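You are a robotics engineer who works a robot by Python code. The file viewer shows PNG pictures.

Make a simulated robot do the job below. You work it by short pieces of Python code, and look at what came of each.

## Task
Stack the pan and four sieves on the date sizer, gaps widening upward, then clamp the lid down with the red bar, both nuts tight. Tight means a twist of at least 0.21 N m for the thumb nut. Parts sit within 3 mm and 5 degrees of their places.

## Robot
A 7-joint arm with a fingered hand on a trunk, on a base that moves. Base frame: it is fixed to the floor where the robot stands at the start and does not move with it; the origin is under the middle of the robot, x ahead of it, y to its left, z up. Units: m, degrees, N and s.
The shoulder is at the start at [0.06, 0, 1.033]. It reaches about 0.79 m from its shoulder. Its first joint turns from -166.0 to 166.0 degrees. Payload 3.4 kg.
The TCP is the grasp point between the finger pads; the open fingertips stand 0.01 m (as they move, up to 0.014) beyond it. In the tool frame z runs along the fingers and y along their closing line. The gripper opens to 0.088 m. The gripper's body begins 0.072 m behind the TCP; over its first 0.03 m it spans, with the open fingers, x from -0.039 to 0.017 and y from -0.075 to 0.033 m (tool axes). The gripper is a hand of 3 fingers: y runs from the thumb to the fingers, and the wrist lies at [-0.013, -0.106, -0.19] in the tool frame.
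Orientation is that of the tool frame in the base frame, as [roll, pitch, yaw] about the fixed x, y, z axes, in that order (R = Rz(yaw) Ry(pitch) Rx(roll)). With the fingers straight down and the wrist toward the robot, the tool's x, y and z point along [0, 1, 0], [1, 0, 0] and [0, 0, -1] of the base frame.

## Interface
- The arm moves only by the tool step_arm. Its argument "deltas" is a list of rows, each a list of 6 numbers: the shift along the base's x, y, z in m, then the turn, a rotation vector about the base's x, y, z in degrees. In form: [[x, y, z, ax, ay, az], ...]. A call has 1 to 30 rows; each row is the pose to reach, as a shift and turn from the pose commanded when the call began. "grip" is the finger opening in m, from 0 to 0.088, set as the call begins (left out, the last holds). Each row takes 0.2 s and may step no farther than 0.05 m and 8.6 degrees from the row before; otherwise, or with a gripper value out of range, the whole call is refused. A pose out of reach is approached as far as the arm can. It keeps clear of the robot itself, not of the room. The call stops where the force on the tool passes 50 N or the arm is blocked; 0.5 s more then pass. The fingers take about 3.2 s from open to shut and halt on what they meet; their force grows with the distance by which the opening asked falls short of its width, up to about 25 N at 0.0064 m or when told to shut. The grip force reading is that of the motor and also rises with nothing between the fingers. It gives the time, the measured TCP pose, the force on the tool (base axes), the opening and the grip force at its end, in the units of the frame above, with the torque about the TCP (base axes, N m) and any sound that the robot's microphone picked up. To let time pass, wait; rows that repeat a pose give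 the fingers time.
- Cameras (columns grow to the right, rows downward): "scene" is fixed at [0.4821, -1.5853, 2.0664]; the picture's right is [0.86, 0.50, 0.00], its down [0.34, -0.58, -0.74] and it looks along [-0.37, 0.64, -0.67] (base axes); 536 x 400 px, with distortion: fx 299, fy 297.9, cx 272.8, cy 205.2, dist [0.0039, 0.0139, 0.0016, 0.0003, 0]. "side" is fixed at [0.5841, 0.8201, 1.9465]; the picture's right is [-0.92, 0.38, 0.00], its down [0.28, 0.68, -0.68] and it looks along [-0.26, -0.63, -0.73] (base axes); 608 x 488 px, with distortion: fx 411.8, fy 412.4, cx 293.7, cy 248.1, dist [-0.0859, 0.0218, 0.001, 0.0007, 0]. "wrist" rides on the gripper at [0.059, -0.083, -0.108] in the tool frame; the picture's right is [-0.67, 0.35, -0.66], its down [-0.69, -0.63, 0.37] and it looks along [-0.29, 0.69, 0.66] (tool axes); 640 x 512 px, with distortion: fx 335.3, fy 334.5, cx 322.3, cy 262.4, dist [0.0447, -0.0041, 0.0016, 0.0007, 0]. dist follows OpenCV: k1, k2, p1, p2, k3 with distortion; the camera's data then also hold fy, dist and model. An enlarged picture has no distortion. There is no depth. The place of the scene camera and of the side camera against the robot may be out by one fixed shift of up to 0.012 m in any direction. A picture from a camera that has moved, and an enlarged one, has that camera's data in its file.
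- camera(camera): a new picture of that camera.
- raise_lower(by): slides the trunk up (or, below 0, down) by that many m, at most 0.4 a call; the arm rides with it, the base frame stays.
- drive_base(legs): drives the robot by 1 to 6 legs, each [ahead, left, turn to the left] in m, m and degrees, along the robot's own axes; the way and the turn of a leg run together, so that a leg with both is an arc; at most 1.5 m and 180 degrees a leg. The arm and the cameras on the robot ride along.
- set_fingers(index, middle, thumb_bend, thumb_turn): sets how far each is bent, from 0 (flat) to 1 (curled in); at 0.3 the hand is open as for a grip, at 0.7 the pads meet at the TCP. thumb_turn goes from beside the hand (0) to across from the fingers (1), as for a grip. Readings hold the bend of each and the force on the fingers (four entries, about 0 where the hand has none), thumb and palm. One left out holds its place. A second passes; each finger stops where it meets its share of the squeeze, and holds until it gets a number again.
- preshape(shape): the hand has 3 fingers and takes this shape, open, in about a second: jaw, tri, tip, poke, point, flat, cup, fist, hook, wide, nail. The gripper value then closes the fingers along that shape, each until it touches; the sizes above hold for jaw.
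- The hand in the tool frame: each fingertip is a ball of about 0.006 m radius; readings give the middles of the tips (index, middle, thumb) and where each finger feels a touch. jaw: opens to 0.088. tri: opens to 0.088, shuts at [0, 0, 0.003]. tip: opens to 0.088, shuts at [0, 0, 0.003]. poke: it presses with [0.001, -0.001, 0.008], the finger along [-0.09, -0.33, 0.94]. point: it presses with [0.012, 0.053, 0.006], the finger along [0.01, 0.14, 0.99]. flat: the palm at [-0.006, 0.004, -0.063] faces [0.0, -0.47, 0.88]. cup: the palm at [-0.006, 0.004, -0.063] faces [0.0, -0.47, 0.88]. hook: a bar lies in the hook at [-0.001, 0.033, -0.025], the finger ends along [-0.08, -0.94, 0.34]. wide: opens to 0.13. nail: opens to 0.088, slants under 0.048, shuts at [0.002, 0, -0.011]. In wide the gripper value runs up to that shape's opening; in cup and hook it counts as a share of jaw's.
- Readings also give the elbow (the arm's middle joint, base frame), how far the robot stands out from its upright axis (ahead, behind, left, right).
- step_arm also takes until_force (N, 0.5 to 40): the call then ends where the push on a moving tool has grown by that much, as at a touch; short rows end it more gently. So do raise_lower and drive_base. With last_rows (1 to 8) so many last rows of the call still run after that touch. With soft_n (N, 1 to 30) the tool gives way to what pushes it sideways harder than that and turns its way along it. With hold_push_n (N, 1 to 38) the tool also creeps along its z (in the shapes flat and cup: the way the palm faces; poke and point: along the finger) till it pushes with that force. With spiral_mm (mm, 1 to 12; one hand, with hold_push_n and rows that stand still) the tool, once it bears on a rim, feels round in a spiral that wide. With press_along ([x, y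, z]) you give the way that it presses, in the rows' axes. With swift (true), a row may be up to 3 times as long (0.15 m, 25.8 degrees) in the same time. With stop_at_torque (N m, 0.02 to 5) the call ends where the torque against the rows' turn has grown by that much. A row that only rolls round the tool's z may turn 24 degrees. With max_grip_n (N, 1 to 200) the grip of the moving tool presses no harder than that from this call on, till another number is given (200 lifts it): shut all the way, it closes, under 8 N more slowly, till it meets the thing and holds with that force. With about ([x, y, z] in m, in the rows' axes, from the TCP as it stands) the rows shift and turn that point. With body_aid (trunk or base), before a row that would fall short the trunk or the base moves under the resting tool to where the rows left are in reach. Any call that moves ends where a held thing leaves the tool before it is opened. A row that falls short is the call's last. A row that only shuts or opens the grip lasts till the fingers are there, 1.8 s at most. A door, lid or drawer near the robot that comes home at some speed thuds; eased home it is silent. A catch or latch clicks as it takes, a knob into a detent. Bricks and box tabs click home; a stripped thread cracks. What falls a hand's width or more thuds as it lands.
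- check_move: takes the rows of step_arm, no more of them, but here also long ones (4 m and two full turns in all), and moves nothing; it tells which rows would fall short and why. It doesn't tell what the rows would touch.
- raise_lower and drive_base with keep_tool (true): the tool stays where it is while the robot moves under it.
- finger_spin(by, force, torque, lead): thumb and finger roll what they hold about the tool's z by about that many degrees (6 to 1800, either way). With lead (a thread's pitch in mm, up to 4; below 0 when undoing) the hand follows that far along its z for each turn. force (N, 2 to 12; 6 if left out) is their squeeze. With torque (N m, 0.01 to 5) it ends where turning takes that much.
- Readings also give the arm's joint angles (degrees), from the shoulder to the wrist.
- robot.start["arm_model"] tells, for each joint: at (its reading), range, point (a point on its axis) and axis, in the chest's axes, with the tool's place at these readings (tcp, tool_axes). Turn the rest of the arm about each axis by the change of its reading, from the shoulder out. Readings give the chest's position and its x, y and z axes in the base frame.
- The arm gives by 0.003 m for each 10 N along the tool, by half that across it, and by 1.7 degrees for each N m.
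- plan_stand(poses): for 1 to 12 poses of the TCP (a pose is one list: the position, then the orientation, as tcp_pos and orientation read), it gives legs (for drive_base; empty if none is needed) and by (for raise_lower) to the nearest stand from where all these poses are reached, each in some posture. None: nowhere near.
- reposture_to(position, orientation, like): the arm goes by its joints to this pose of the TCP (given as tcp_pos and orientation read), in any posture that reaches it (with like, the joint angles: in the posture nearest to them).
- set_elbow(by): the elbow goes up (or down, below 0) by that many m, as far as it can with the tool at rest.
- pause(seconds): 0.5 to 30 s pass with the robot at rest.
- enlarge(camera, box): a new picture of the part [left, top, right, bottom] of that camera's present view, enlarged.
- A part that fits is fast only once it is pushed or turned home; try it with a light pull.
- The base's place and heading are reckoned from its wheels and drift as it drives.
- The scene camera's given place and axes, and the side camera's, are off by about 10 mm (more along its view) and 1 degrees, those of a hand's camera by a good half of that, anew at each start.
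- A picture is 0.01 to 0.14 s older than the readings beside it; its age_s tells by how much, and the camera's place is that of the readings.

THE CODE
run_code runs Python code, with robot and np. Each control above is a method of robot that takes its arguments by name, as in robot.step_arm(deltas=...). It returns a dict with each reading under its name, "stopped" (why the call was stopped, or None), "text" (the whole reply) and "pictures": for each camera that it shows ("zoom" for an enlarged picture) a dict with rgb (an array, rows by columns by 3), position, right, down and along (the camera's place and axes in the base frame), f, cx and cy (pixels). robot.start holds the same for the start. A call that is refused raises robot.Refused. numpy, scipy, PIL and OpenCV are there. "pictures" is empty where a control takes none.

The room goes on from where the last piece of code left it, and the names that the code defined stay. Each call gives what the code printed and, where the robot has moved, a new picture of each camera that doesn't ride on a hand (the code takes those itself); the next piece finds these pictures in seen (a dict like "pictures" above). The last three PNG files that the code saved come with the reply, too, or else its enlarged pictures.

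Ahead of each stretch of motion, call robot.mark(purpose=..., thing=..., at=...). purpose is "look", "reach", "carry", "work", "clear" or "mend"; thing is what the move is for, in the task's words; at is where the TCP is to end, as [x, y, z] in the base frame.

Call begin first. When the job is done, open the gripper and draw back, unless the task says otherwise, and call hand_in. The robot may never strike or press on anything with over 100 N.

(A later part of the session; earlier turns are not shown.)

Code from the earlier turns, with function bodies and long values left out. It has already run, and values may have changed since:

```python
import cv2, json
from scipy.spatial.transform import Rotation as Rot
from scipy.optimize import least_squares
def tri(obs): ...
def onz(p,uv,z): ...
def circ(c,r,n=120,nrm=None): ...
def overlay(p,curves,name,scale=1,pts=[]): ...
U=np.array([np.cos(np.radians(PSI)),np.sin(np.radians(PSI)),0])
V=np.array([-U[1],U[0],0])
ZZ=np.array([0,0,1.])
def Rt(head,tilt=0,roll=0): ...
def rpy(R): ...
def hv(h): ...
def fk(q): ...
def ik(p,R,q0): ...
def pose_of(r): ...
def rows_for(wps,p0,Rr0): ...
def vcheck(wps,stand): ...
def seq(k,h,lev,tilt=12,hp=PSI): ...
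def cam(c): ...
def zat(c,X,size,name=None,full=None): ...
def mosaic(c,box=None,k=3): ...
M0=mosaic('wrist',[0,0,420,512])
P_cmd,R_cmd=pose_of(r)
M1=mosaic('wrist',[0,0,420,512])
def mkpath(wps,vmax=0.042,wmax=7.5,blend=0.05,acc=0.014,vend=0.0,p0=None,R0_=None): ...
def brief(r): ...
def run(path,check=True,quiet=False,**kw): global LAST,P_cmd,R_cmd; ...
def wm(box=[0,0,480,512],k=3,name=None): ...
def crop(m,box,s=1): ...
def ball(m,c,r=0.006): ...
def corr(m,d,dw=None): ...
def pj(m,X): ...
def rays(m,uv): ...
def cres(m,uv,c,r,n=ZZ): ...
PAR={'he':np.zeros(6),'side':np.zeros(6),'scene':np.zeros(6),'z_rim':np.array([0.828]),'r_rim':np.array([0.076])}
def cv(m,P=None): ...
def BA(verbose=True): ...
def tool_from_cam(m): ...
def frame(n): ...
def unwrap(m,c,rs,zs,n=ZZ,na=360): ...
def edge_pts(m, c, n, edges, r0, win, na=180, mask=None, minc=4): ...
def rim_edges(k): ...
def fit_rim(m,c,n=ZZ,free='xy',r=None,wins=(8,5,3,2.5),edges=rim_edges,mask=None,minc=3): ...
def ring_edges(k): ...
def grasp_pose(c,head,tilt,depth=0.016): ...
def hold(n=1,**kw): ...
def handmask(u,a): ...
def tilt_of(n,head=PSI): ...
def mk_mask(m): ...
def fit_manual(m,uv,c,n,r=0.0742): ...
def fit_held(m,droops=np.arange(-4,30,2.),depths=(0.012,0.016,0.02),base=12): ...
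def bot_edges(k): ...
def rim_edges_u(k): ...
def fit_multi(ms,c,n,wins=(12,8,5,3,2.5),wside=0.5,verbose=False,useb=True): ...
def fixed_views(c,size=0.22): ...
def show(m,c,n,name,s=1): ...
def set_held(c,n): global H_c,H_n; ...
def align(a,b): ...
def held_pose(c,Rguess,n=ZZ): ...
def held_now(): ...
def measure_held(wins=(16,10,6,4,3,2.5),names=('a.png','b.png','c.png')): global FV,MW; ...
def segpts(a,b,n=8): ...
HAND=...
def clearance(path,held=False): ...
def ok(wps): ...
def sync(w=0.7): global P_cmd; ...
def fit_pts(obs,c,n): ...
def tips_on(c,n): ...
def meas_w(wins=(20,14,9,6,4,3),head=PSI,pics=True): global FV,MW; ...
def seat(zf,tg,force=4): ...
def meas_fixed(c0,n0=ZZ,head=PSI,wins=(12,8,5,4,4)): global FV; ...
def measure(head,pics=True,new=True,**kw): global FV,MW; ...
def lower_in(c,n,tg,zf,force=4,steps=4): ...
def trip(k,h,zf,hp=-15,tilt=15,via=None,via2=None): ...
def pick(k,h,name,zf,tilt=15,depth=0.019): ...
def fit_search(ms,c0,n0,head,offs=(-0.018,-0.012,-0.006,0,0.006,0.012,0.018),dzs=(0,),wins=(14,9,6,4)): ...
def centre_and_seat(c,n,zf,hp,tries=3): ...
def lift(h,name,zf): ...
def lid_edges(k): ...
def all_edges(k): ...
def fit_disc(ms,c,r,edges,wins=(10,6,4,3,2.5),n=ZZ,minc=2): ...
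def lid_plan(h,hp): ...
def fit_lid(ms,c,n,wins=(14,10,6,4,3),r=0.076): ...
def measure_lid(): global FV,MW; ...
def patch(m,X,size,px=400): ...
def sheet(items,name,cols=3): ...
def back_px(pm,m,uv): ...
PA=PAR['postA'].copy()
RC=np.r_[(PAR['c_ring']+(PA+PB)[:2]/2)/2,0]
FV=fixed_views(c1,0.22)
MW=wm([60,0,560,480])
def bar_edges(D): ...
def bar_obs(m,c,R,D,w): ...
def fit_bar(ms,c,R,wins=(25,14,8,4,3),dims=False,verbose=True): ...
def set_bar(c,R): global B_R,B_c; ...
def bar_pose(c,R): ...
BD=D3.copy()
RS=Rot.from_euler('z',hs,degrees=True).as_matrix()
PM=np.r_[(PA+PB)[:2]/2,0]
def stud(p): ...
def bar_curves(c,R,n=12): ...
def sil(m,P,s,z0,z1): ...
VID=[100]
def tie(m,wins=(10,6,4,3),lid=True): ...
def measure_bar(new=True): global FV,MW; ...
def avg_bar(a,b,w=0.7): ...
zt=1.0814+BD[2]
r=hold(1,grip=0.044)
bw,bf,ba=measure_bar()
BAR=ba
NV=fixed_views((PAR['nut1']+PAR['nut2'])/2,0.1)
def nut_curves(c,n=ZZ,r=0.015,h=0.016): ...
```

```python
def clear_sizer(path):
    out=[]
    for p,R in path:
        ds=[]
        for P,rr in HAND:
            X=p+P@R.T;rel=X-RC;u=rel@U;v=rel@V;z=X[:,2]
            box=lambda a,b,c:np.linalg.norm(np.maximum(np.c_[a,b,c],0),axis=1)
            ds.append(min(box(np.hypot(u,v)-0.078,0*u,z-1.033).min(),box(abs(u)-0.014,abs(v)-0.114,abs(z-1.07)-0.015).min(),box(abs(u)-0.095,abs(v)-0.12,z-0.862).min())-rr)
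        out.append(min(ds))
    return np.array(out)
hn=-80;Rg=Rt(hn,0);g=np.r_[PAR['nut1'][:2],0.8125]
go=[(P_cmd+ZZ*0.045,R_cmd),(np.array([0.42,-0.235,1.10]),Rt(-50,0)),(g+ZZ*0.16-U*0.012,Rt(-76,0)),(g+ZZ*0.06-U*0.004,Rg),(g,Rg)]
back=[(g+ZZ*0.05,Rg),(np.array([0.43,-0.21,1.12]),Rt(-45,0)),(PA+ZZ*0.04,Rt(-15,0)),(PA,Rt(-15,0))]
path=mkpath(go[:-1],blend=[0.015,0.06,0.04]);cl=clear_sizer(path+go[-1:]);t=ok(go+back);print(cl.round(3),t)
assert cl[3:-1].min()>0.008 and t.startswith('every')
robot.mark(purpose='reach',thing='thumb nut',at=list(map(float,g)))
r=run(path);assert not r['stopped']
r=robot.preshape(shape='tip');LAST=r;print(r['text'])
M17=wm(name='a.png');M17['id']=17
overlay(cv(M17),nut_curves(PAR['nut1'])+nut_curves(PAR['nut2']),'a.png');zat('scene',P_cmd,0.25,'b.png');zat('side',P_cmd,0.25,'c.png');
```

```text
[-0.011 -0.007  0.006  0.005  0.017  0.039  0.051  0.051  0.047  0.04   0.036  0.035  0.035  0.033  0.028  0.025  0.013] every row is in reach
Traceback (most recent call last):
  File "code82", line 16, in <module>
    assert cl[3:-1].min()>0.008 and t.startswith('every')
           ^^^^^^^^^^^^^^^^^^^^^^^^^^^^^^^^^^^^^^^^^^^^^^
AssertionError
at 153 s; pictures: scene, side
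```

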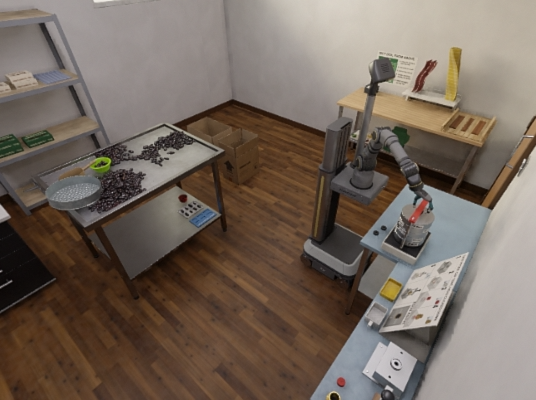

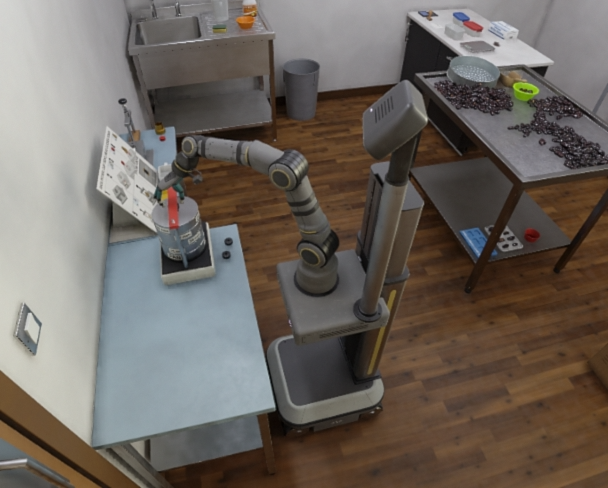

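```python
robot.mark(purpose='reach',thing='thumb nut',at=list(map(float,g)))
r=run(path);assert not r['stopped']
r=robot.preshape(shape='tip');LAST=r;print(r['text'])
M17=wm(name='a.png');M17['id']=17
overlay(cv(M17),nut_curves(PAR['nut1'])+nut_curves(PAR['nut2']),'a.png');zat('scene',P_cmd,0.25,'b.png');zat('side',P_cmd,0.25,'c.png');
```

```text
t 156.4 stopped: None | tcp [0.4251, -0.2225, 0.8725] [179.9, -0.3, 10.0] | cmd [ 0.4245 -0.2209  0.8725] [180.   0.  10.] 
   F [0.7, 0.7, 0.3] T [0.0, 0.0, -0.02] gap 0.0425 gf 0.1 ff [0.0, 0.0, 0.0, 0.0, 0.1, 0.1] 
   q [85.5, 6.2, 54.5, 139.4, -78.9, 27.5, 108.8] elbow [0.216, -0.0007, 1.2869] chest z 1.0313
   >> joints allow a turn about the tool's z of: [180.0, -360.0]
t: 157.3
tcp_pos: [0.4252, -0.2228, 0.8726]
orientation: [179.9, -0.3, 10.0]
ft_force: [0.1, 0.5, -0.5]
torque: [-0.02, 0.03, -0.01]
finger_gap: 0.0807
gripper_force: 0.1
shape: tip
bend: [0.31, 0.9, 0.35, 0.98]
finger forces: [0.0, 0.1, 0.0, 0.0, 0.0, 0.1]
fingertips: [[0.0, 0.0481, 0.002], [-0.0085, -0.0036, -0.0355], [-0.0007, -0.0491, 0.0013]]
joint angles: [85.4, 6.2, 54.4, 139.4, -79.0, 27.5, 108.8]
elbow: [0.216, -0.0007, 1.2869]
trunk travel left (down, up): [-0.505, 0.085]
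robot x, y, heading: [0.1343, 0.0607, -9.1]
stands out: [0.372, 0.264, 0.272, 0.29]
chest position: [0.1332, 0.0618, 1.0313]
chest axes: [[0.9879, -0.1548, 0.0006], [0.1548, 0.9879, -0.0003], [-0.0005, 0.0003, 1.0]]
at 158 s; pictures: scene, side, a.png, b.png, c.png
```

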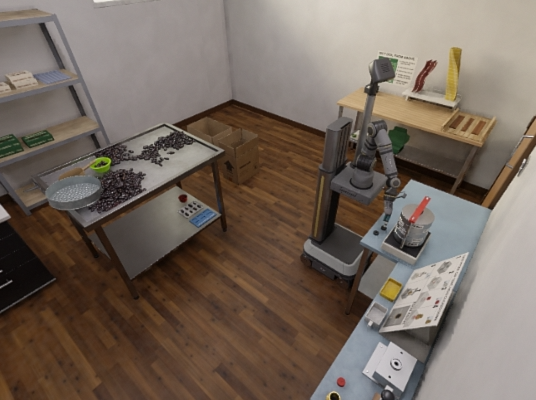

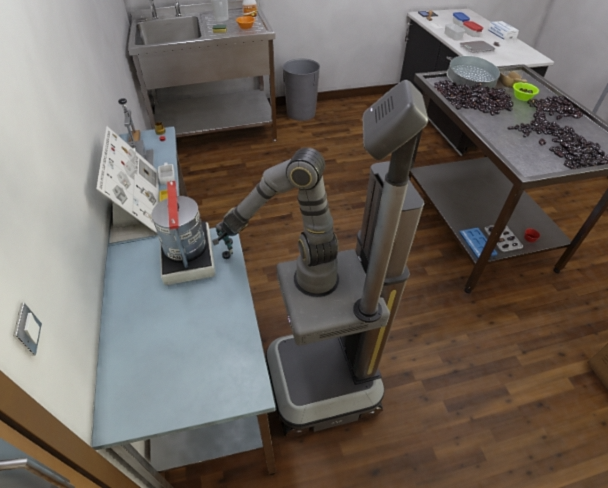

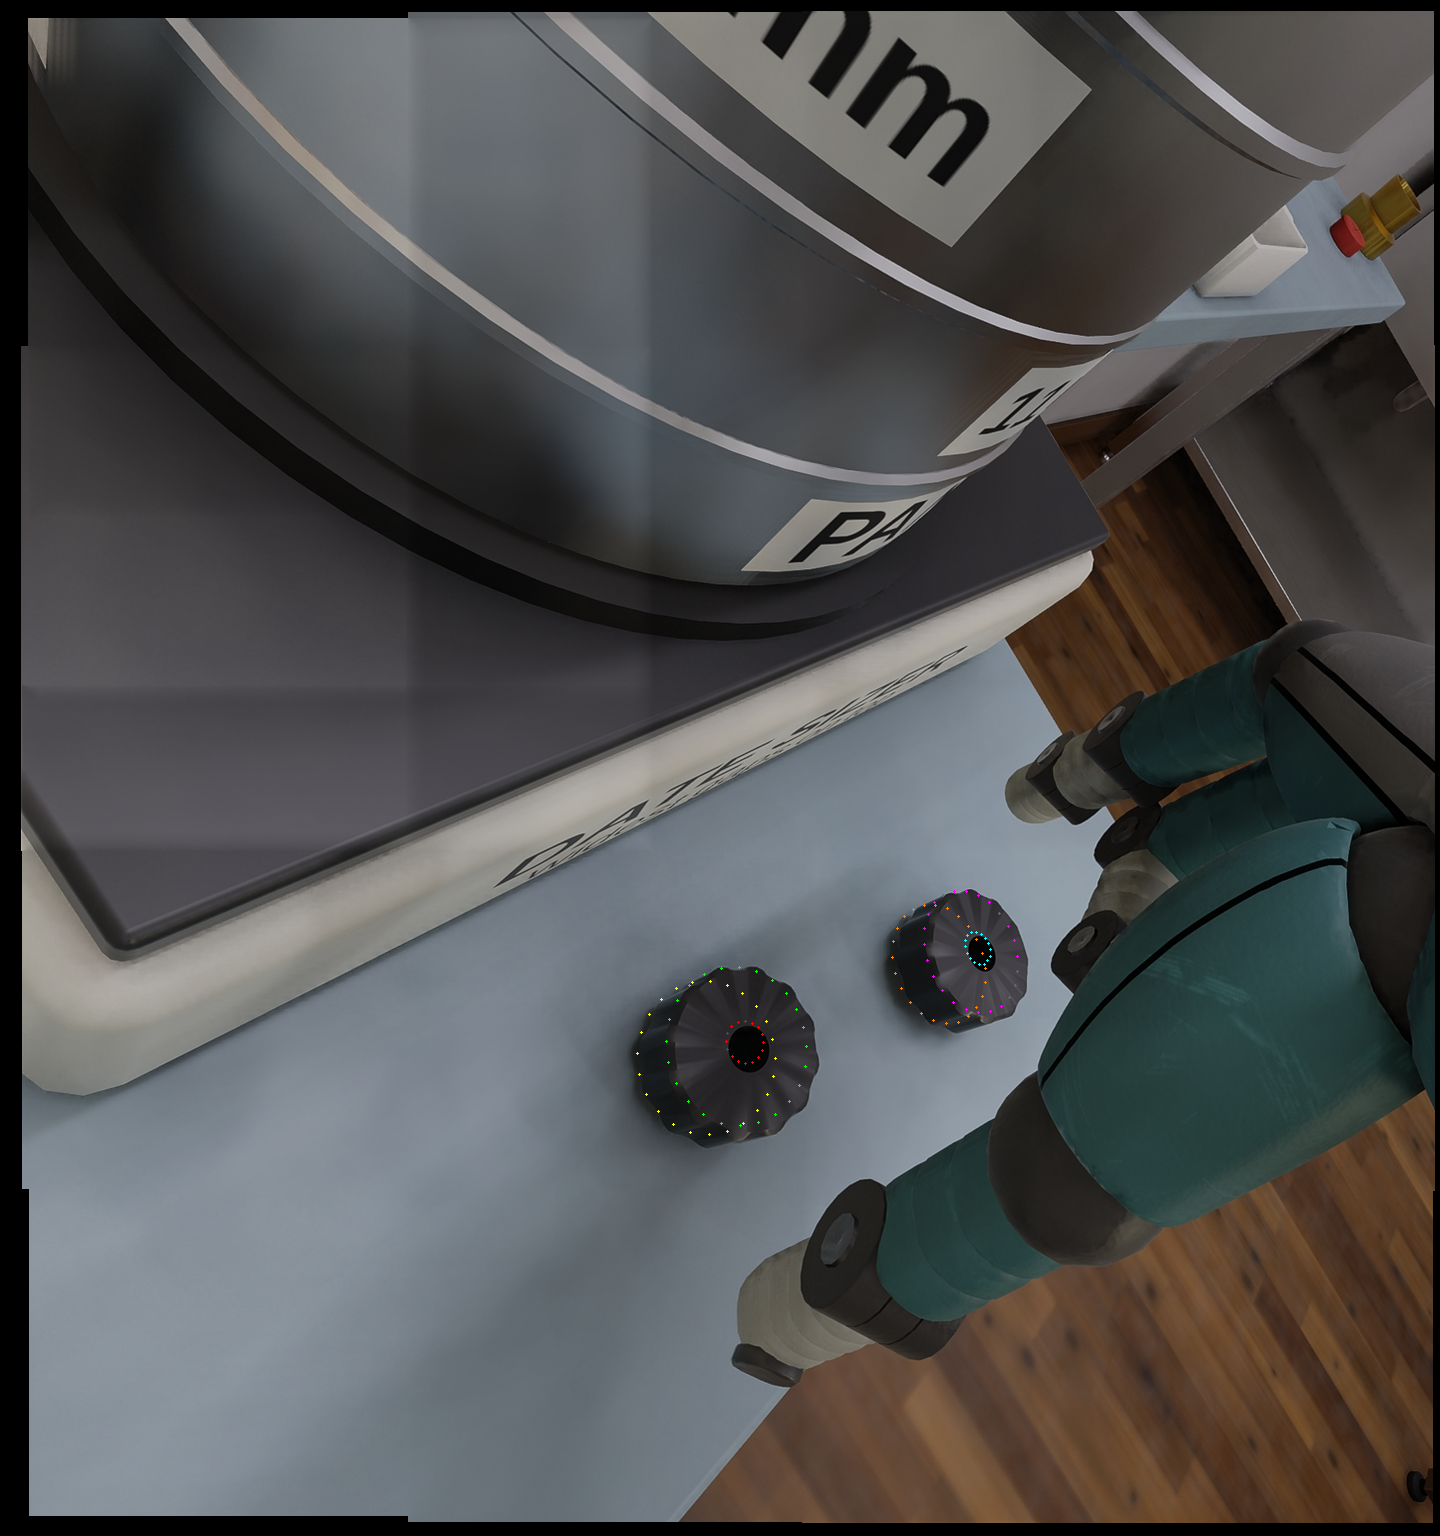

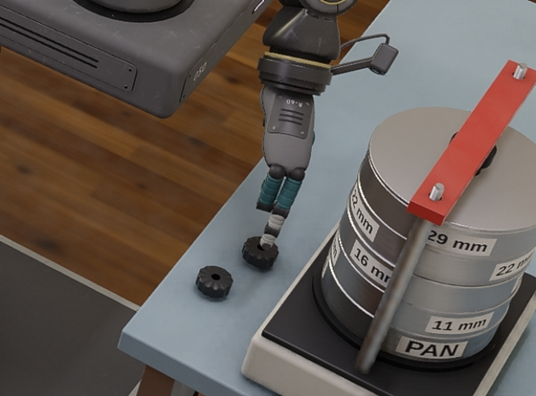

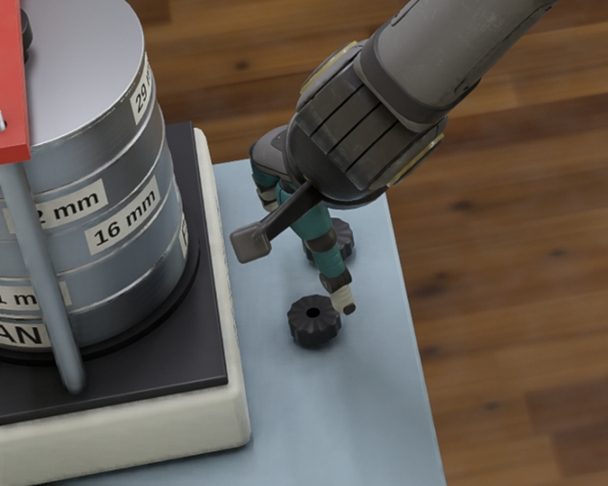

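```python
def hole_edges(k): return [(np.zeros(len(k)),1,np.ones(len(k),bool))]
def find_hole(m,c,r=0.0041,wins=(14,9,5,3)):
    c,n,uv,e=fit_rim(cv(m),c,free='xy',r=r,edges=hole_edges,wins=wins,minc=2);return c,len(uv)
cn,k=find_hole(M17,PAR['nut1']);print(cn,k,find_hole(M17,PAR['nut2']),tool_from_cam(M17)[0])
off=P_cmd-tool_from_cam(M17)[0]
g=np.r_[cn[:2],0.8123]+off*np.array([1,1,0.5]);print(g)
r=run(mkpath([(g,Rg)],acc=0.006),grip=0.046)
M18=wm([170,200,420,440]);cn,k=find_hole(M18,PAR['nut1']);p,R=tool_from_cam(M18);print('nut in tool',R.T@(cn-p),k,r['fingertips'])
overlay(cv(M18),nut_curves(cn)+[ball(cv(M18),p+R@t) for t in M18['tips']],'a.png',1.5);
```

```text
[ 0.4269 -0.2209  0.8169] 86 (array([ 0.3997, -0.2835,  0.817 ]), 107) [ 0.4248 -0.2219  0.8739]
[ 0.4266 -0.2199  0.8116]
t 159.2 stopped: None | tcp [0.4259, -0.2205, 0.8118] [-179.9, -0.3, 9.9] | cmd [ 0.4266 -0.2199  0.8116] [180.   0.  10.] 
   F [0.2, 0.3, 0.7] T [0.0, -0.04, 0.04] gap 0.0454 gf 0.1 ff [0.1, 0.1, 0.0, 0.0, 0.0, 0.0] 
   q [79.4, 25.0, 48.7, 139.3, -106.8, 38.8, 131.4] elbow [0.218, -0.0786, 1.2585] chest z 1.0313
   >> joints allow a turn about the tool's z of: [190.0, -360.0]
nut in tool [ 0.0005  0.0012 -0.0043] 62 [[0.0001, 0.0291, 0.0043], [-0.0073, -0.003, -0.0393], [0.0003, -0.0301, 0.0026]]
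at 159 s; pictures: scene, side, a.png
```

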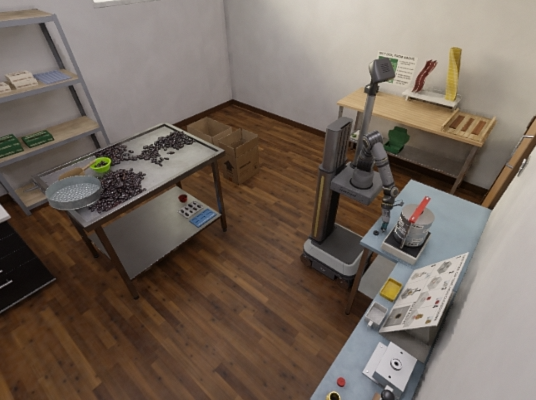

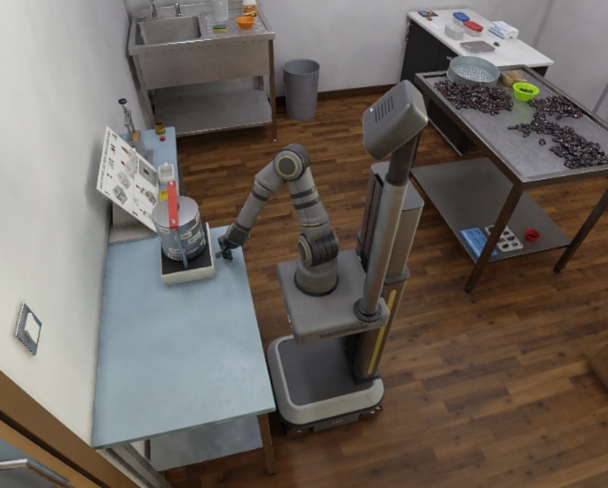

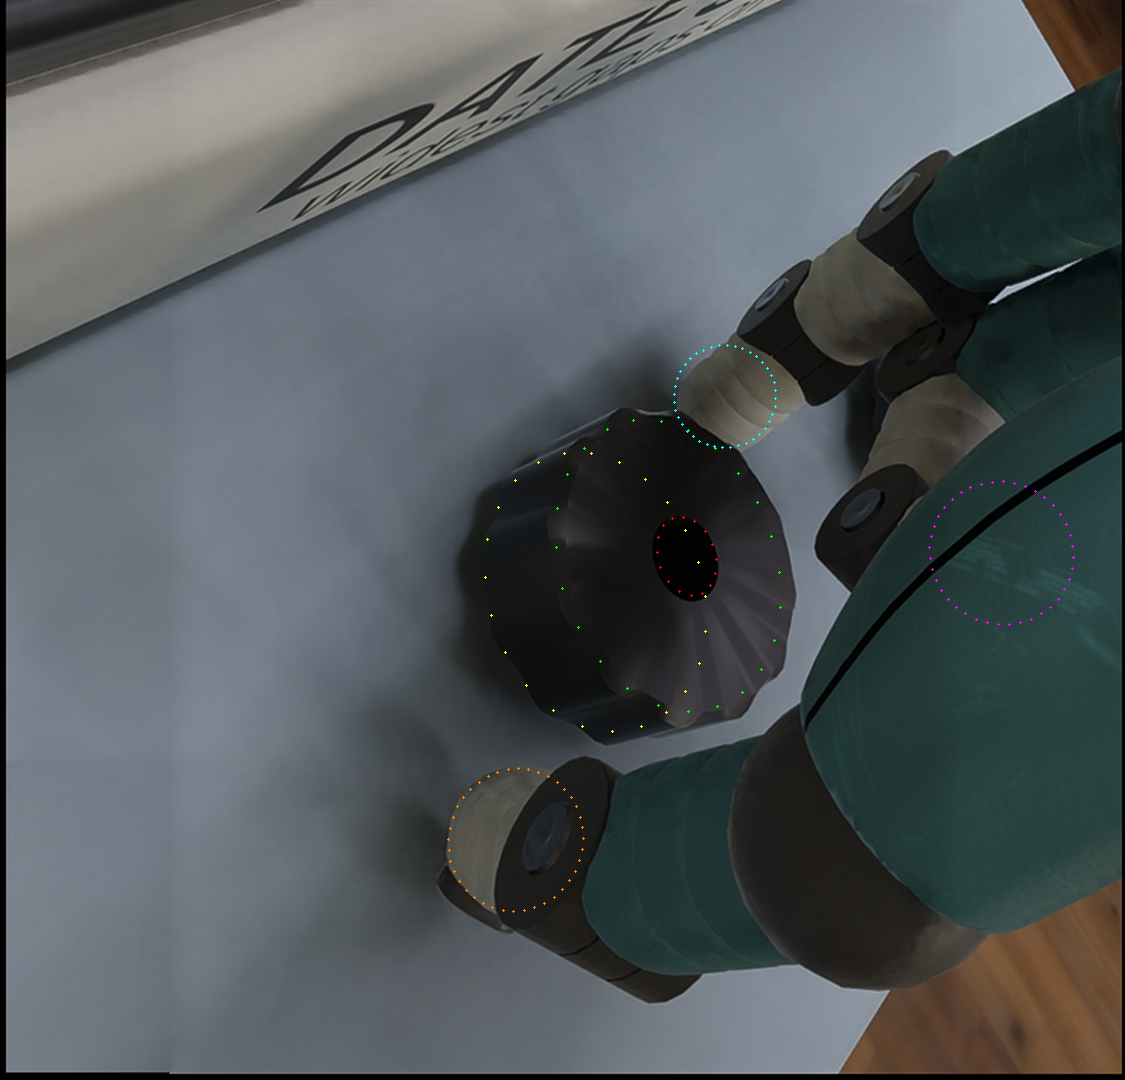

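```python
r=hold(1,grip=0.0,max_grip_n=10);print(r['fingertips'])
M19=wm([170,200,420,440]);cn,k=find_hole(M19,PAR['nut1'],r=0.0043);p,R=tool_from_cam(M19);N_c=R.T@(cn-p);N_n=R.T@ZZ;print('nut in tool',N_c,k)
assert r['finger forces'][4]>5
robot.mark(purpose='carry',thing='thumb nut',at=list(map(float,PA+ZZ*0.01)))
r=run(mkpath([(P_cmd+ZZ*0.025-U*0.002,R_cmd)],acc=0.008));print(r['fingertips'])
M20=wm([170,200,420,440]);p2,R2=tool_from_cam(M20)
sheet([(patch(M19,cn,0.07,600),nut_curves(cn)),(patch(M20,p2+R2@N_c,0.07,600),nut_curves(p2+R2@N_c))],'a.png',2)
```

```text
t 160.8 stopped: None | tcp [0.4259, -0.2206, 0.8119] [179.9, -0.3, 9.9] | cmd [ 0.4266 -0.2199  0.8116] [180.   0.  10.] 
   F [-1.0, 0.4, 0.9] T [-0.02, -0.01, -0.06] gap 0.0246 gf 9.5 ff [8.4, 0.0, 0.0, 0.0, 8.7, 0.0] 
   q [79.4, 25.0, 48.7, 139.3, -106.9, 38.8, 131.4] elbow [0.2215, -0.0786, 1.2551] chest z 1.0313
   >> mean force: [-0.11, 0.16, 0.07] | touch: [[0.0015, 0.0138, 0.0033], -, [0.0012, -0.0173, 0.0032]] | joints allow a turn about the tool's z of: [190.0, -360.0]
[[-0.0008, 0.0181, 0.0036], [-0.008, -0.0037, -0.0431], [-0.0001, -0.0208, 0.0018]]
nut in tool [ 0.0012 -0.0002 -0.0041] 54
t 162.1 stopped: None | tcp [0.4246, -0.2208, 0.8365] [-179.9, -0.5, 10.0] | cmd [ 0.4246 -0.2195  0.8366] [180.   0.  10.] 
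   F [-0.4, 0.0, 1.3] T [-0.01, -0.02, -0.01] gap 0.0246 gf 9.8 ff [8.6, 0.0, 0.0, 0.0, 8.8, 0.0] 
   q [81.8, 17.3, 51.1, 140.2, -98.1, 33.9, 124.9] elbow [0.2159, -0.0439, 1.2757] chest z 1.0313
   >> touch: [[0.0008, 0.0131, 0.0029], -, [0.001, -0.0171, 0.0032]] | joints allow a turn about the tool's z of: [190.0, -360.0]
[[-0.0008, 0.0181, 0.0036], [-0.0076, -0.0027, -0.0485], [-0.0001, -0.0208, 0.0018]]
at 162 s; pictures: scene, side, a.png
```

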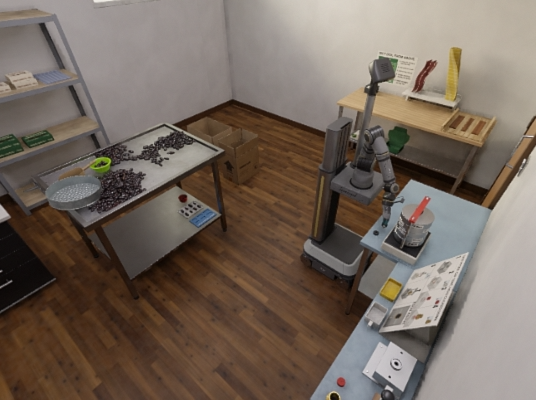

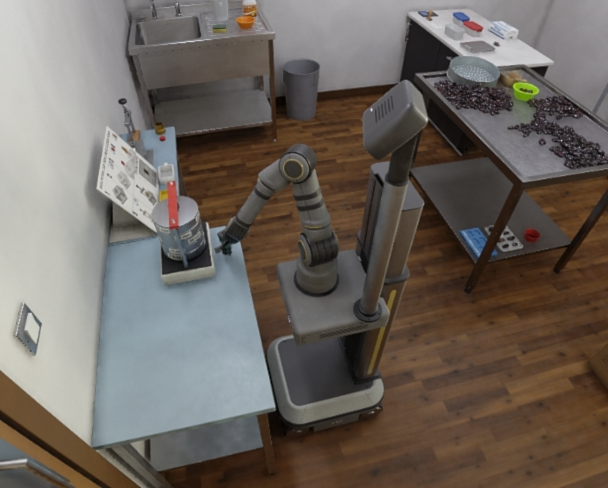

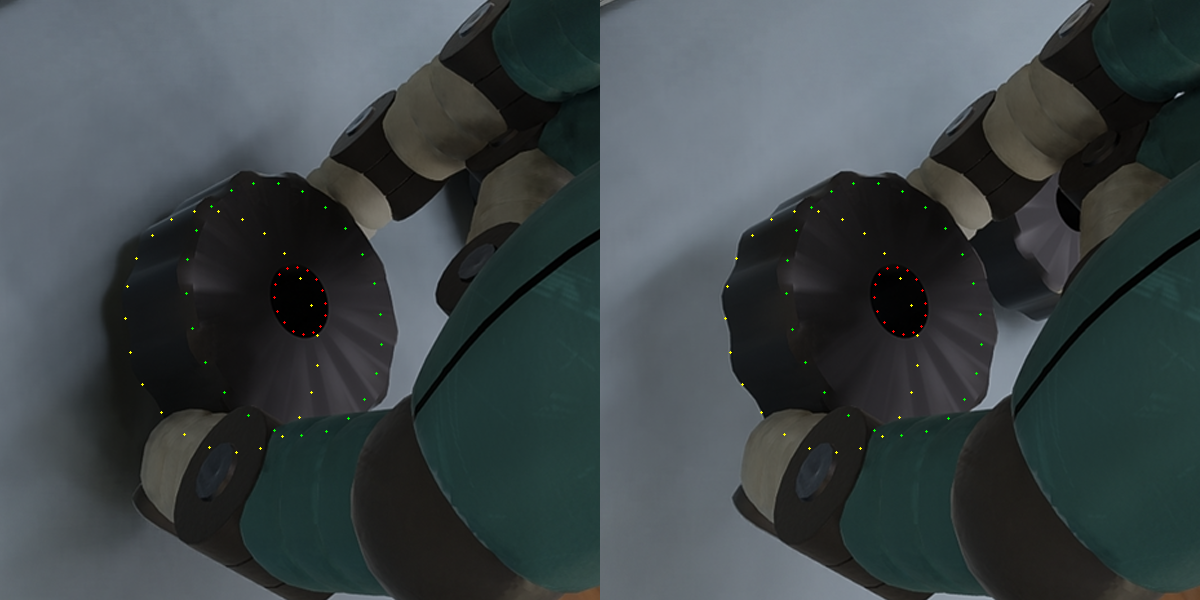

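```python
NH=0.016
def nut_pose(top,R): return np.array(top)-R@N_c,R
Rp=Rt(-15,0)
wps=[nut_pose([0.418,-0.212,1.125],Rt(-48,0)),nut_pose(PA+ZZ*(NH+0.035),Rp),nut_pose(PA+ZZ*(NH+0.008),Rp)]
path=mkpath(wps,acc=0.009,blend=[0.08,0.02]);print(clear_sizer(path).round(3))
r=run(path)
def tie2(m,wins=(14,8,4,3)):
    VID[0]+=1;m['id']=VID[0];key='v%d'%VID[0];dw=np.zeros(6);c,R=BAR;E=bar_edges(BD)
    for w in wins:
        ob=bar_obs(corr(m,PAR['he'],dw),c,R,BD,w)
        def res(x):
            mm=corr(m,PAR['he'],x);o=[]
            for j,uv in ob:
                a,b=pj(mm,[c+R@E[j][0],c+R@E[j][1]]);t=(b-a)/np.linalg.norm(b-a);o.append((uv-a)@np.array([t[1],-t[0]]))
            return np.concatenate(o+[x/np.r_[[0.0007]*3,[0.0015]*3]])
        s=least_squares(res,dw,x_scale=0.001,loss='cauchy',f_scale=max(1,w/4));dw=s.x
    PAR[key]=dw;print(' tie',(dw[:3]*1000).round(1),np.degrees(dw[3:]).round(2),len(s.fun),np.median(np.abs(s.fun)).round(2));return dw
def nut_curves(c,n=ZZ,r=0.0158,h=0.016): return [circ(c,0.0043,16,n),circ(c-n*0.0012,r,24,n),circ(c-n*(h-0.0012),r,24,n)]
def measure_nut(P,held=True,z=None):
    global MW,FV
    MW=wm([60,60,540,512]);dw=tie2(MW);p,R=tool_from_cam(MW);Rw=Rot.from_rotvec(dw[3:]).as_matrix();p=MW['position']+dw[:3]+Rw@(p-MW['position']);R=Rw@R
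    c0=p+R@N_c if held else np.r_[P[:2],z]
    cw,k=find_hole(MW,c0,r=0.0043,wins=(20,14,9,5,3));FV=fixed_views(c0,0.05)
    fs=[find_hole(m,cw,r=0.0042,wins=(4,3,2.5))[0] for m in FV]
    ct,e=tri([(cv(m),pj(cv(m),x)[0]) for m,x in zip([MW]+FV,[cw]+fs)])
    print('tool',p,'nut top - stud top mm: pred',((c0-P)*1000).round(1),'wrist',((cw-P)*1000).round(1),k,'side',((fs[0]-P)*1000).round(1),'scene',((fs[1]-P)*1000).round(1),'tri',((ct-P)*1000).round(1),e)
    cs=nut_curves(cw)+[circ(P,0.003,12)]+bar_curves(*BAR)[:1]
    sheet([(patch(m,cw-ZZ*0.01,0.075,520),cs) for m in [MW]+FV],'a.png')
    return cw,ct,p,R
FV=fixed_views(PM+ZZ*1.069,0.22);print(fit_bar(FV,*BAR,wins=(8,6,5,4)) is None)
BAR=(np.array([0.5618,-0.2758,1.0690]),Rot.from_euler('z',-9.15,degrees=True).as_matrix())
cw,ct,p,R=measure_nut(PA)
```

```text
[ 0.02   0.022  0.026  0.03   0.029  0.031  0.036  0.049  0.063  0.066  0.039  0.022  0.021  0.014  0.002 -0.004]
t 165.6 stopped: None | tcp [0.5762, -0.1807, 1.1021] [179.8, -0.3, 74.7] | cmd [ 0.5769 -0.1815  1.1012] [180.   0.  75.] 
   F [0.1, -0.1, -0.2] T [0.02, 0.0, 0.03] gap 0.025 gf 10.4 ff [9.1, 0.0, 0.0, 0.0, 9.3, 0.0] 
   q [33.5, 1.4, 4.3, 95.1, 17.8, 50.0, -30.1] elbow [0.2249, 0.0255, 1.2897] chest z 1.0313
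   >> touch: [[0.001, 0.0133, 0.003], -, [-0.0002, -0.0166, 0.0019]] | joints allow a turn about the tool's z of: [120.0, -90.0]
 bar [ 0.5614 -0.2754  1.0694] rpy [-0.06  2.99 -9.18] inl 151 163 rms 0.47 
False
 tie [ 1.7 -0.1  0.1] [ 0.08 -0.02 -0.06] 82 0.29
tool [ 0.5771 -0.1811  1.101 ] nut top - stud top mm: pred [ 0.2  0.4 23.8] wrist [-0.   0.5 23.8] 103 side [-1.3  0.4 23.8] scene [-1.5 -5.6 23.8] tri [-0.6 -1.3 21.9] [0.0017, 0.0008, 0.0011]
at 166 s; pictures: scene, side, a.png
```

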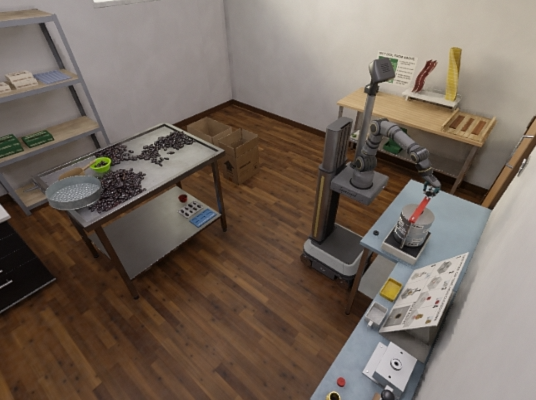

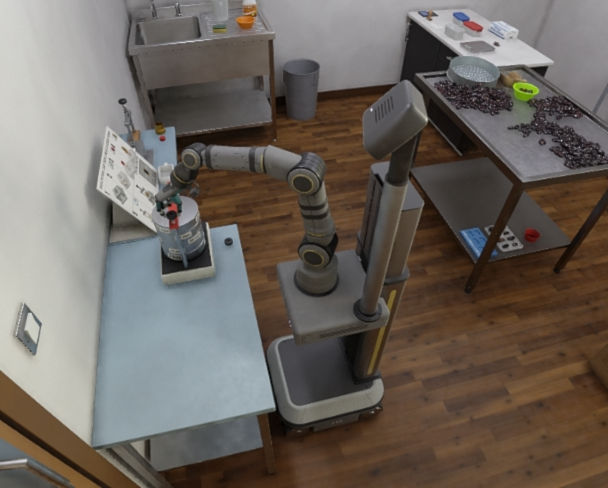

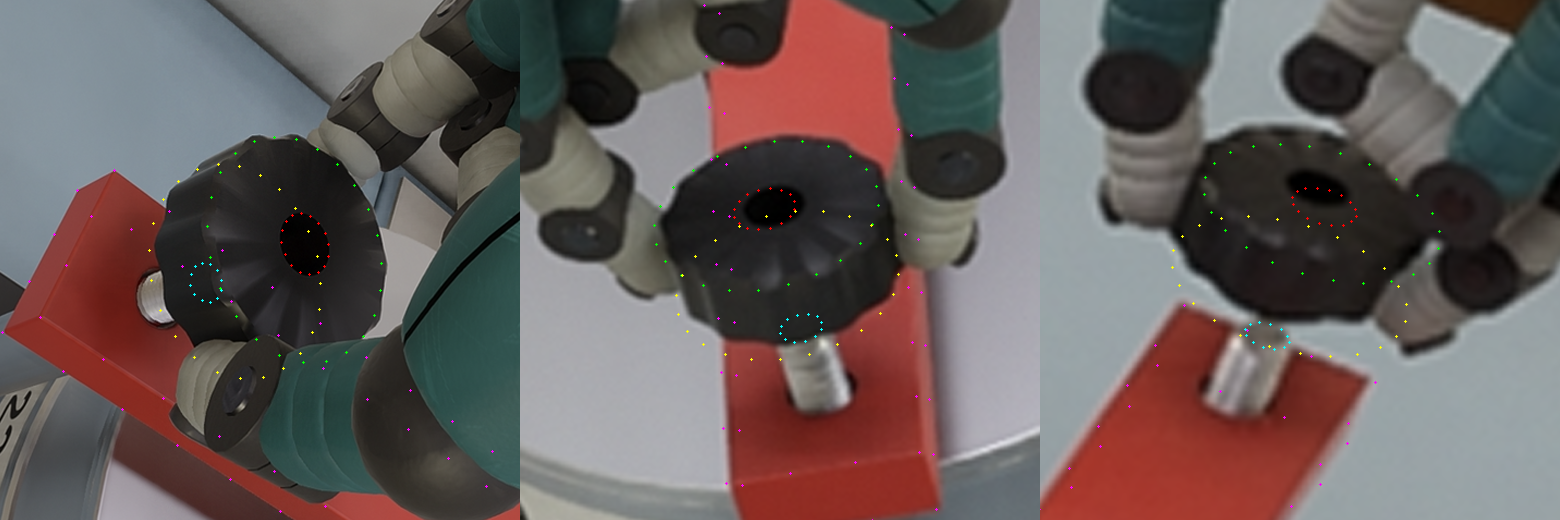

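```python
def dark_centre(m,c,size=0.02):
    pm=patch(m,c,size,200);g=cv2.GaussianBlur(pm['rgb'].astype(np.float32).mean(2),(0,0),2)
    yy,xx=np.mgrid[:200,:200];inn=np.hypot(xx-100,yy-100)<55;gg=cv2.GaussianBlur(g,(0,0),10)
    j=np.unravel_index(np.argmin(np.where(inn,gg,999)),g.shape)
    return onz(cv(pm),(j[1],j[0]),c[2])
def measure_nut(P,held=True,z=None,new=True):
    global MW,FV
    if new: MW=wm([60,60,540,512])
    dw=tie2(MW);p,R=tool_from_cam(MW);Rw=Rot.from_rotvec(dw[3:]).as_matrix();p=MW['position']+dw[:3]+Rw@(p-MW['position']);R=Rw@R
    c0=p+R@N_c if held else np.r_[P[:2],z]
    if new: FV=fixed_views(c0,0.05)
    ms=[MW]+FV;fs=[find_hole(m,dark_centre(m,c0),r=0.0042,wins=(9,5,3) if m is MW else (3,2.5,2)) for m in ms]
    ob=[(cv(m),pj(cv(m),x[0])[0]) for m,x in zip(ms,fs)];ct,e=tri(ob);cf,_=tri(ob[1:])
    f=lambda x:((x-P)*1000).round(1)
    print('tool',p,'nut top - stud top mm: pred',f(c0),'views',[(f(x),k) for x,k in fs],'\n   tri',f(ct),e,'fixed only',f(cf),'in tool',R.T@(ct-p))
    cs=nut_curves(ct)+[circ(P,0.003,12)]+bar_curves(*BAR)[:1]
    sheet([(patch(m,ct-ZZ*0.01,0.075,520),cs) for m in ms],'a.png')
    return ct,p,R
def nut_curves(c,n=ZZ,r=0.0154,h=0.016): return [circ(c,0.0042,16,n),circ(c-n*0.0015,r,24,n),circ(c-n*(h-0.002),r,24,n)]
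ct,p,R=measure_nut(PA,new=False)
N_c=R.T@(ct-p)
d=PA+ZZ*(NH+0.0025)-ct;print(d)
r=run(mkpath([(P_cmd+d,R_cmd)],acc=0.004),check=False)
ct,p,R=measure_nut(PA)
```

```text
tie [ 1.7 -0.1  0.1] [ 0.08 -0.02 -0.06] 82 0.29
tool [ 0.5771 -0.1811  1.101 ] nut top - stud top mm: pred [ 0.2  0.4 23.8] views [(array([ 0.1,  0.4, 23.8]), 88), (array([-1.3,  0.3, 23.8]), 76), (array([-1.5,  4.7, 23.8]), 92)] 
   tri [-1.4  2.1 25.7] [0.0004, 0.0003, 0.0003] fixed only [-1.5  2.3 25.5] in tool [ 0.0025 -0.0022 -0.0059]
[ 0.0014 -0.0021 -0.0072]
t 166.4 stopped: None | tcp [0.5777, -0.1842, 1.0941] [179.8, -0.3, 74.7] | cmd [ 0.5783 -0.1835  1.094 ] [180.   0.  75.] 
   F [0.4, 0.4, 0.2] T [0.02, -0.01, -0.01] gap 0.0254 gf 10.3 ff [8.9, 0.0, 0.0, 0.0, 9.0, 0.1] 
   q [33.6, 2.0, 4.2, 95.6, 18.2, 49.0, -30.8] elbow [0.2255, 0.0256, 1.2918] chest z 1.0313
   >> touch: [[0.0008, 0.014, 0.0029], -, [0.0011, -0.0174, 0.0031]] | joints allow a turn about the tool's z of: [130.0, -90.0]
 tie [ 1.6 -0.3 -0.7] [ 0.03 -0.01 -0.11] 81 0.31
tool [ 0.5781 -0.1839  1.0945] nut top - stud top mm: pred [-0.3 -0.7 19.2] views [(array([ 0.1, -0.3, 19.2]), 103), (array([-0.1,  0.8, 19.2]), 135), (array([-0.5, -0.7, 19.2]), 74)] 
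   tri [-0.2 -0.1 18.8] [0.0005, 0.0004, 0.0003] fixed only [-0.3  0.2 18.6] in tool [ 0.0031 -0.0022 -0.0056]
at 166 s; pictures: scene, side, a.png
```

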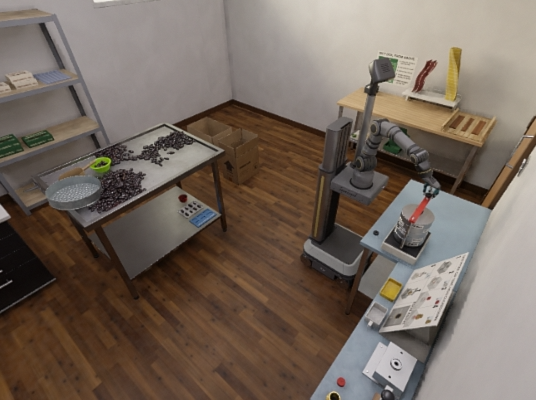

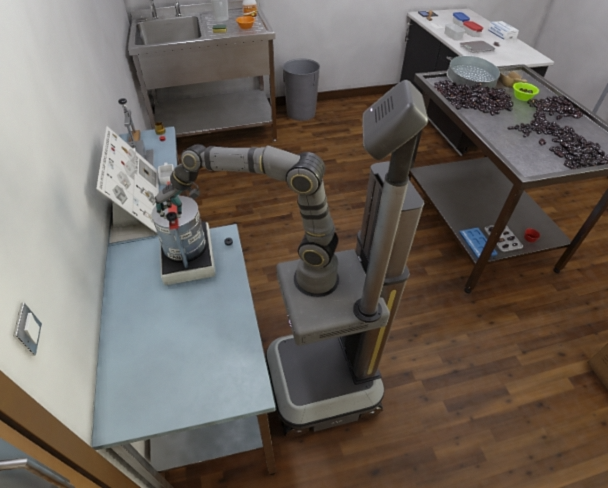

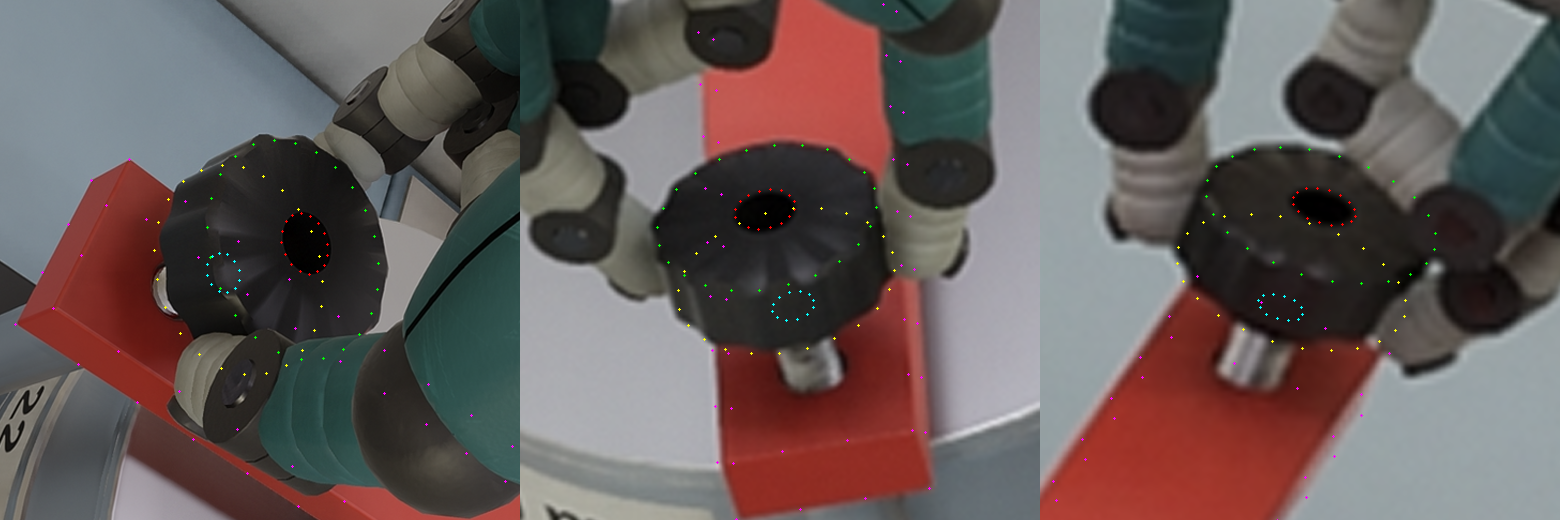

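```python
N_c=R.T@(ct-p)
r=run([(P_cmd+np.array([0.0001,0,-z]),R_cmd) for z in (0.002,0.004,0.006,0.008,0.010,0.012)],until_force=3,check=False)
ct,p,R=measure_nut(PA)
```

```text
t 168.1 stopped: stopped in row 6: the force on the tool changed by as much as was asked; the commanded pose now lies on the row's line, as far along as the tool got | tcp [0.5776, -0.1831, 1.0874] [179.8, -0.3, 74.7] | cmd [ 0.5776 -0.1831  1.0874] [179.8  -0.3  74.7] 
   F [0.0, 0.1, 2.0] T [0.01, -0.01, -0.01] gap 0.0256 gf 9.6 ff [9.0, 0.0, 0.0, 0.0, 9.3, 0.0] 
   q [33.5, 2.1, 4.1, 97.1, 18.7, 47.6, -31.5] elbow [0.2275, 0.0249, 1.2896] chest z 1.0312
   >> touch: [[0.0015, 0.0134, 0.0027], -, [0.0017, -0.0164, 0.0032]] | joints allow a turn about the tool's z of: [130.0, -90.0] | stopped in row 6: the force on the tool changed by as much as was asked; the commanded pose now lies on the row's line, as far along as the tool got
 tie [ 0.2 -0.7 -0. ] [ 0.04 -0.01 -0.09] 75 0.22
tool [ 0.5779 -0.1836  1.0863] nut top - stud top mm: pred [-0.3  0.2 10.6] views [(array([ 0.6, -0.3, 10.6]), 133), (array([-0.2, -0.2, 10.6]), 172), (array([-0.3,  1.1, 10.6]), 92)] 
   tri [-0.2  0.4 11.2] [0.0003, 0.0001, 0.0002] fixed only [-0.3  0.4 11.1] in tool [ 0.0033 -0.002  -0.0062]
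at 168 s; pictures: scene, side, a.png
```

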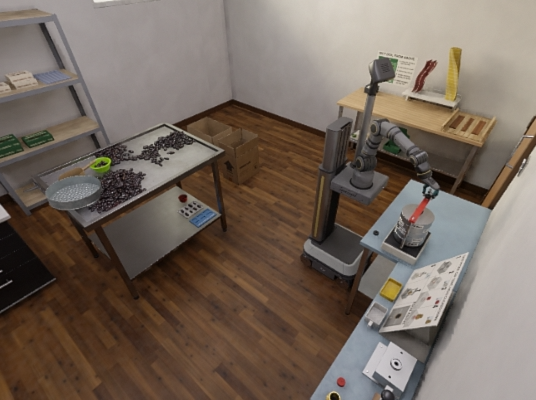

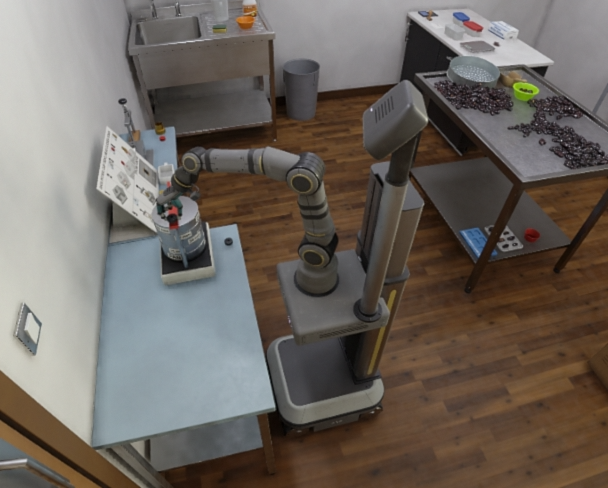

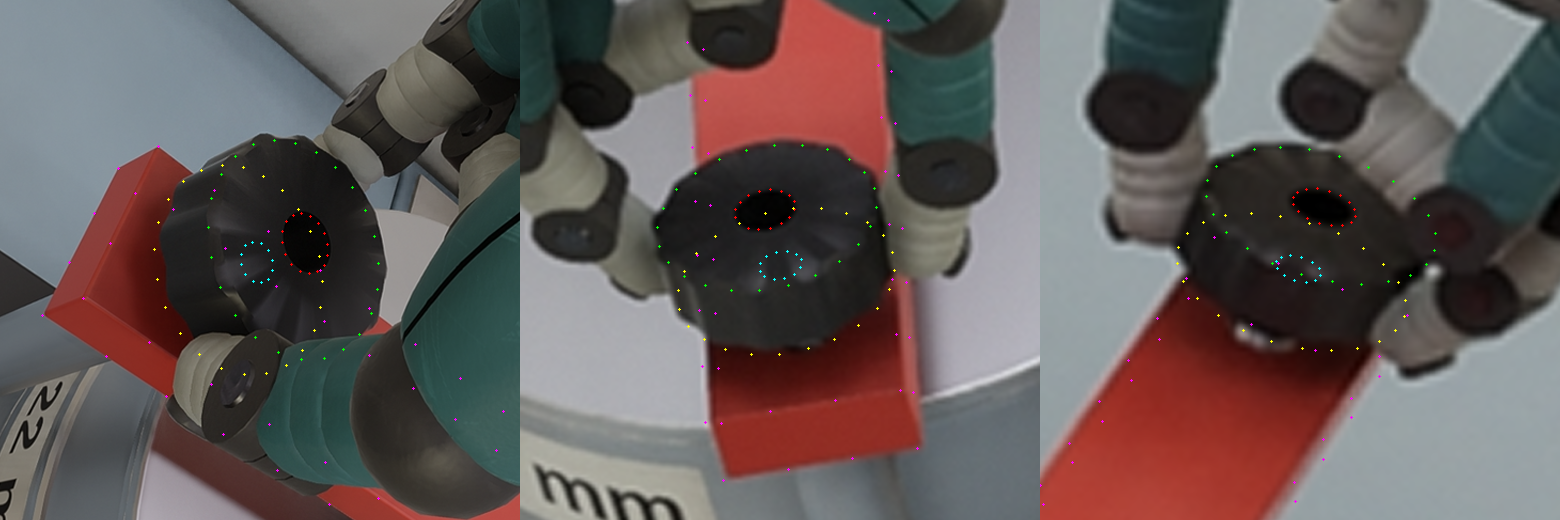

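```python
robot.mark(purpose='work',thing='thumb nut',at=list(map(float,P_cmd-ZZ*0.008)))
def spin(**kw):
    global P_cmd,R_cmd,LAST
    r=robot.finger_spin(**kw);LAST=r;P_cmd,R_cmd=pose_of(r);brief(r);print(r['fingertips']);return r
r=spin(by=360,force=6,torque=0.15,lead=1.25)
ct,p,R=measure_nut(PA,held=False,z=PA[2]+0.010)
```

```text
t 190.6 stopped: None | tcp [0.5777, -0.1831, 1.0852] [179.8, -0.3, 74.6] | cmd [ 0.5777 -0.1831  1.0852] [179.8  -0.3  74.6] 
   F [-0.6, 0.3, 0.6] T [-0.02, 0.04, 0.02] gap 0.0315 gf 0.1 ff [0.0, 0.0, 0.0, 0.0, 0.1, 0.1] 
   q [33.5, 2.1, 4.2, 97.3, 18.7, 47.3, -31.5] elbow [0.2275, 0.0249, 1.2896] chest z 1.0313
   >> fingers rolled: 362.0 | strokes: 11
[[0.0041, 0.0222, 0.0027], [-0.008, -0.0021, -0.043], [-0.0041, -0.0236, 0.003]]
 tie [1.6 0.2 0. ] [ 0.01 -0.01 -0.1 ] 75 0.28
tool [ 0.5783 -0.1836  1.0848] nut top - stud top mm: pred [ 0.  0. 10.] views [(array([-0.1,  0.5, 10. ]), 169), (array([-0.1,  1.1, 10. ]), 180), (array([-0.6, -0.4, 10. ]), 101)] 
   tri [-0.2  0.4  9.6] [0.0003, 0.0002, 0.0003] fixed only [-0.3  0.5  9.4] in tool [ 0.0033 -0.0025 -0.006 ]
at 191 s; pictures: scene, side, a.png
```

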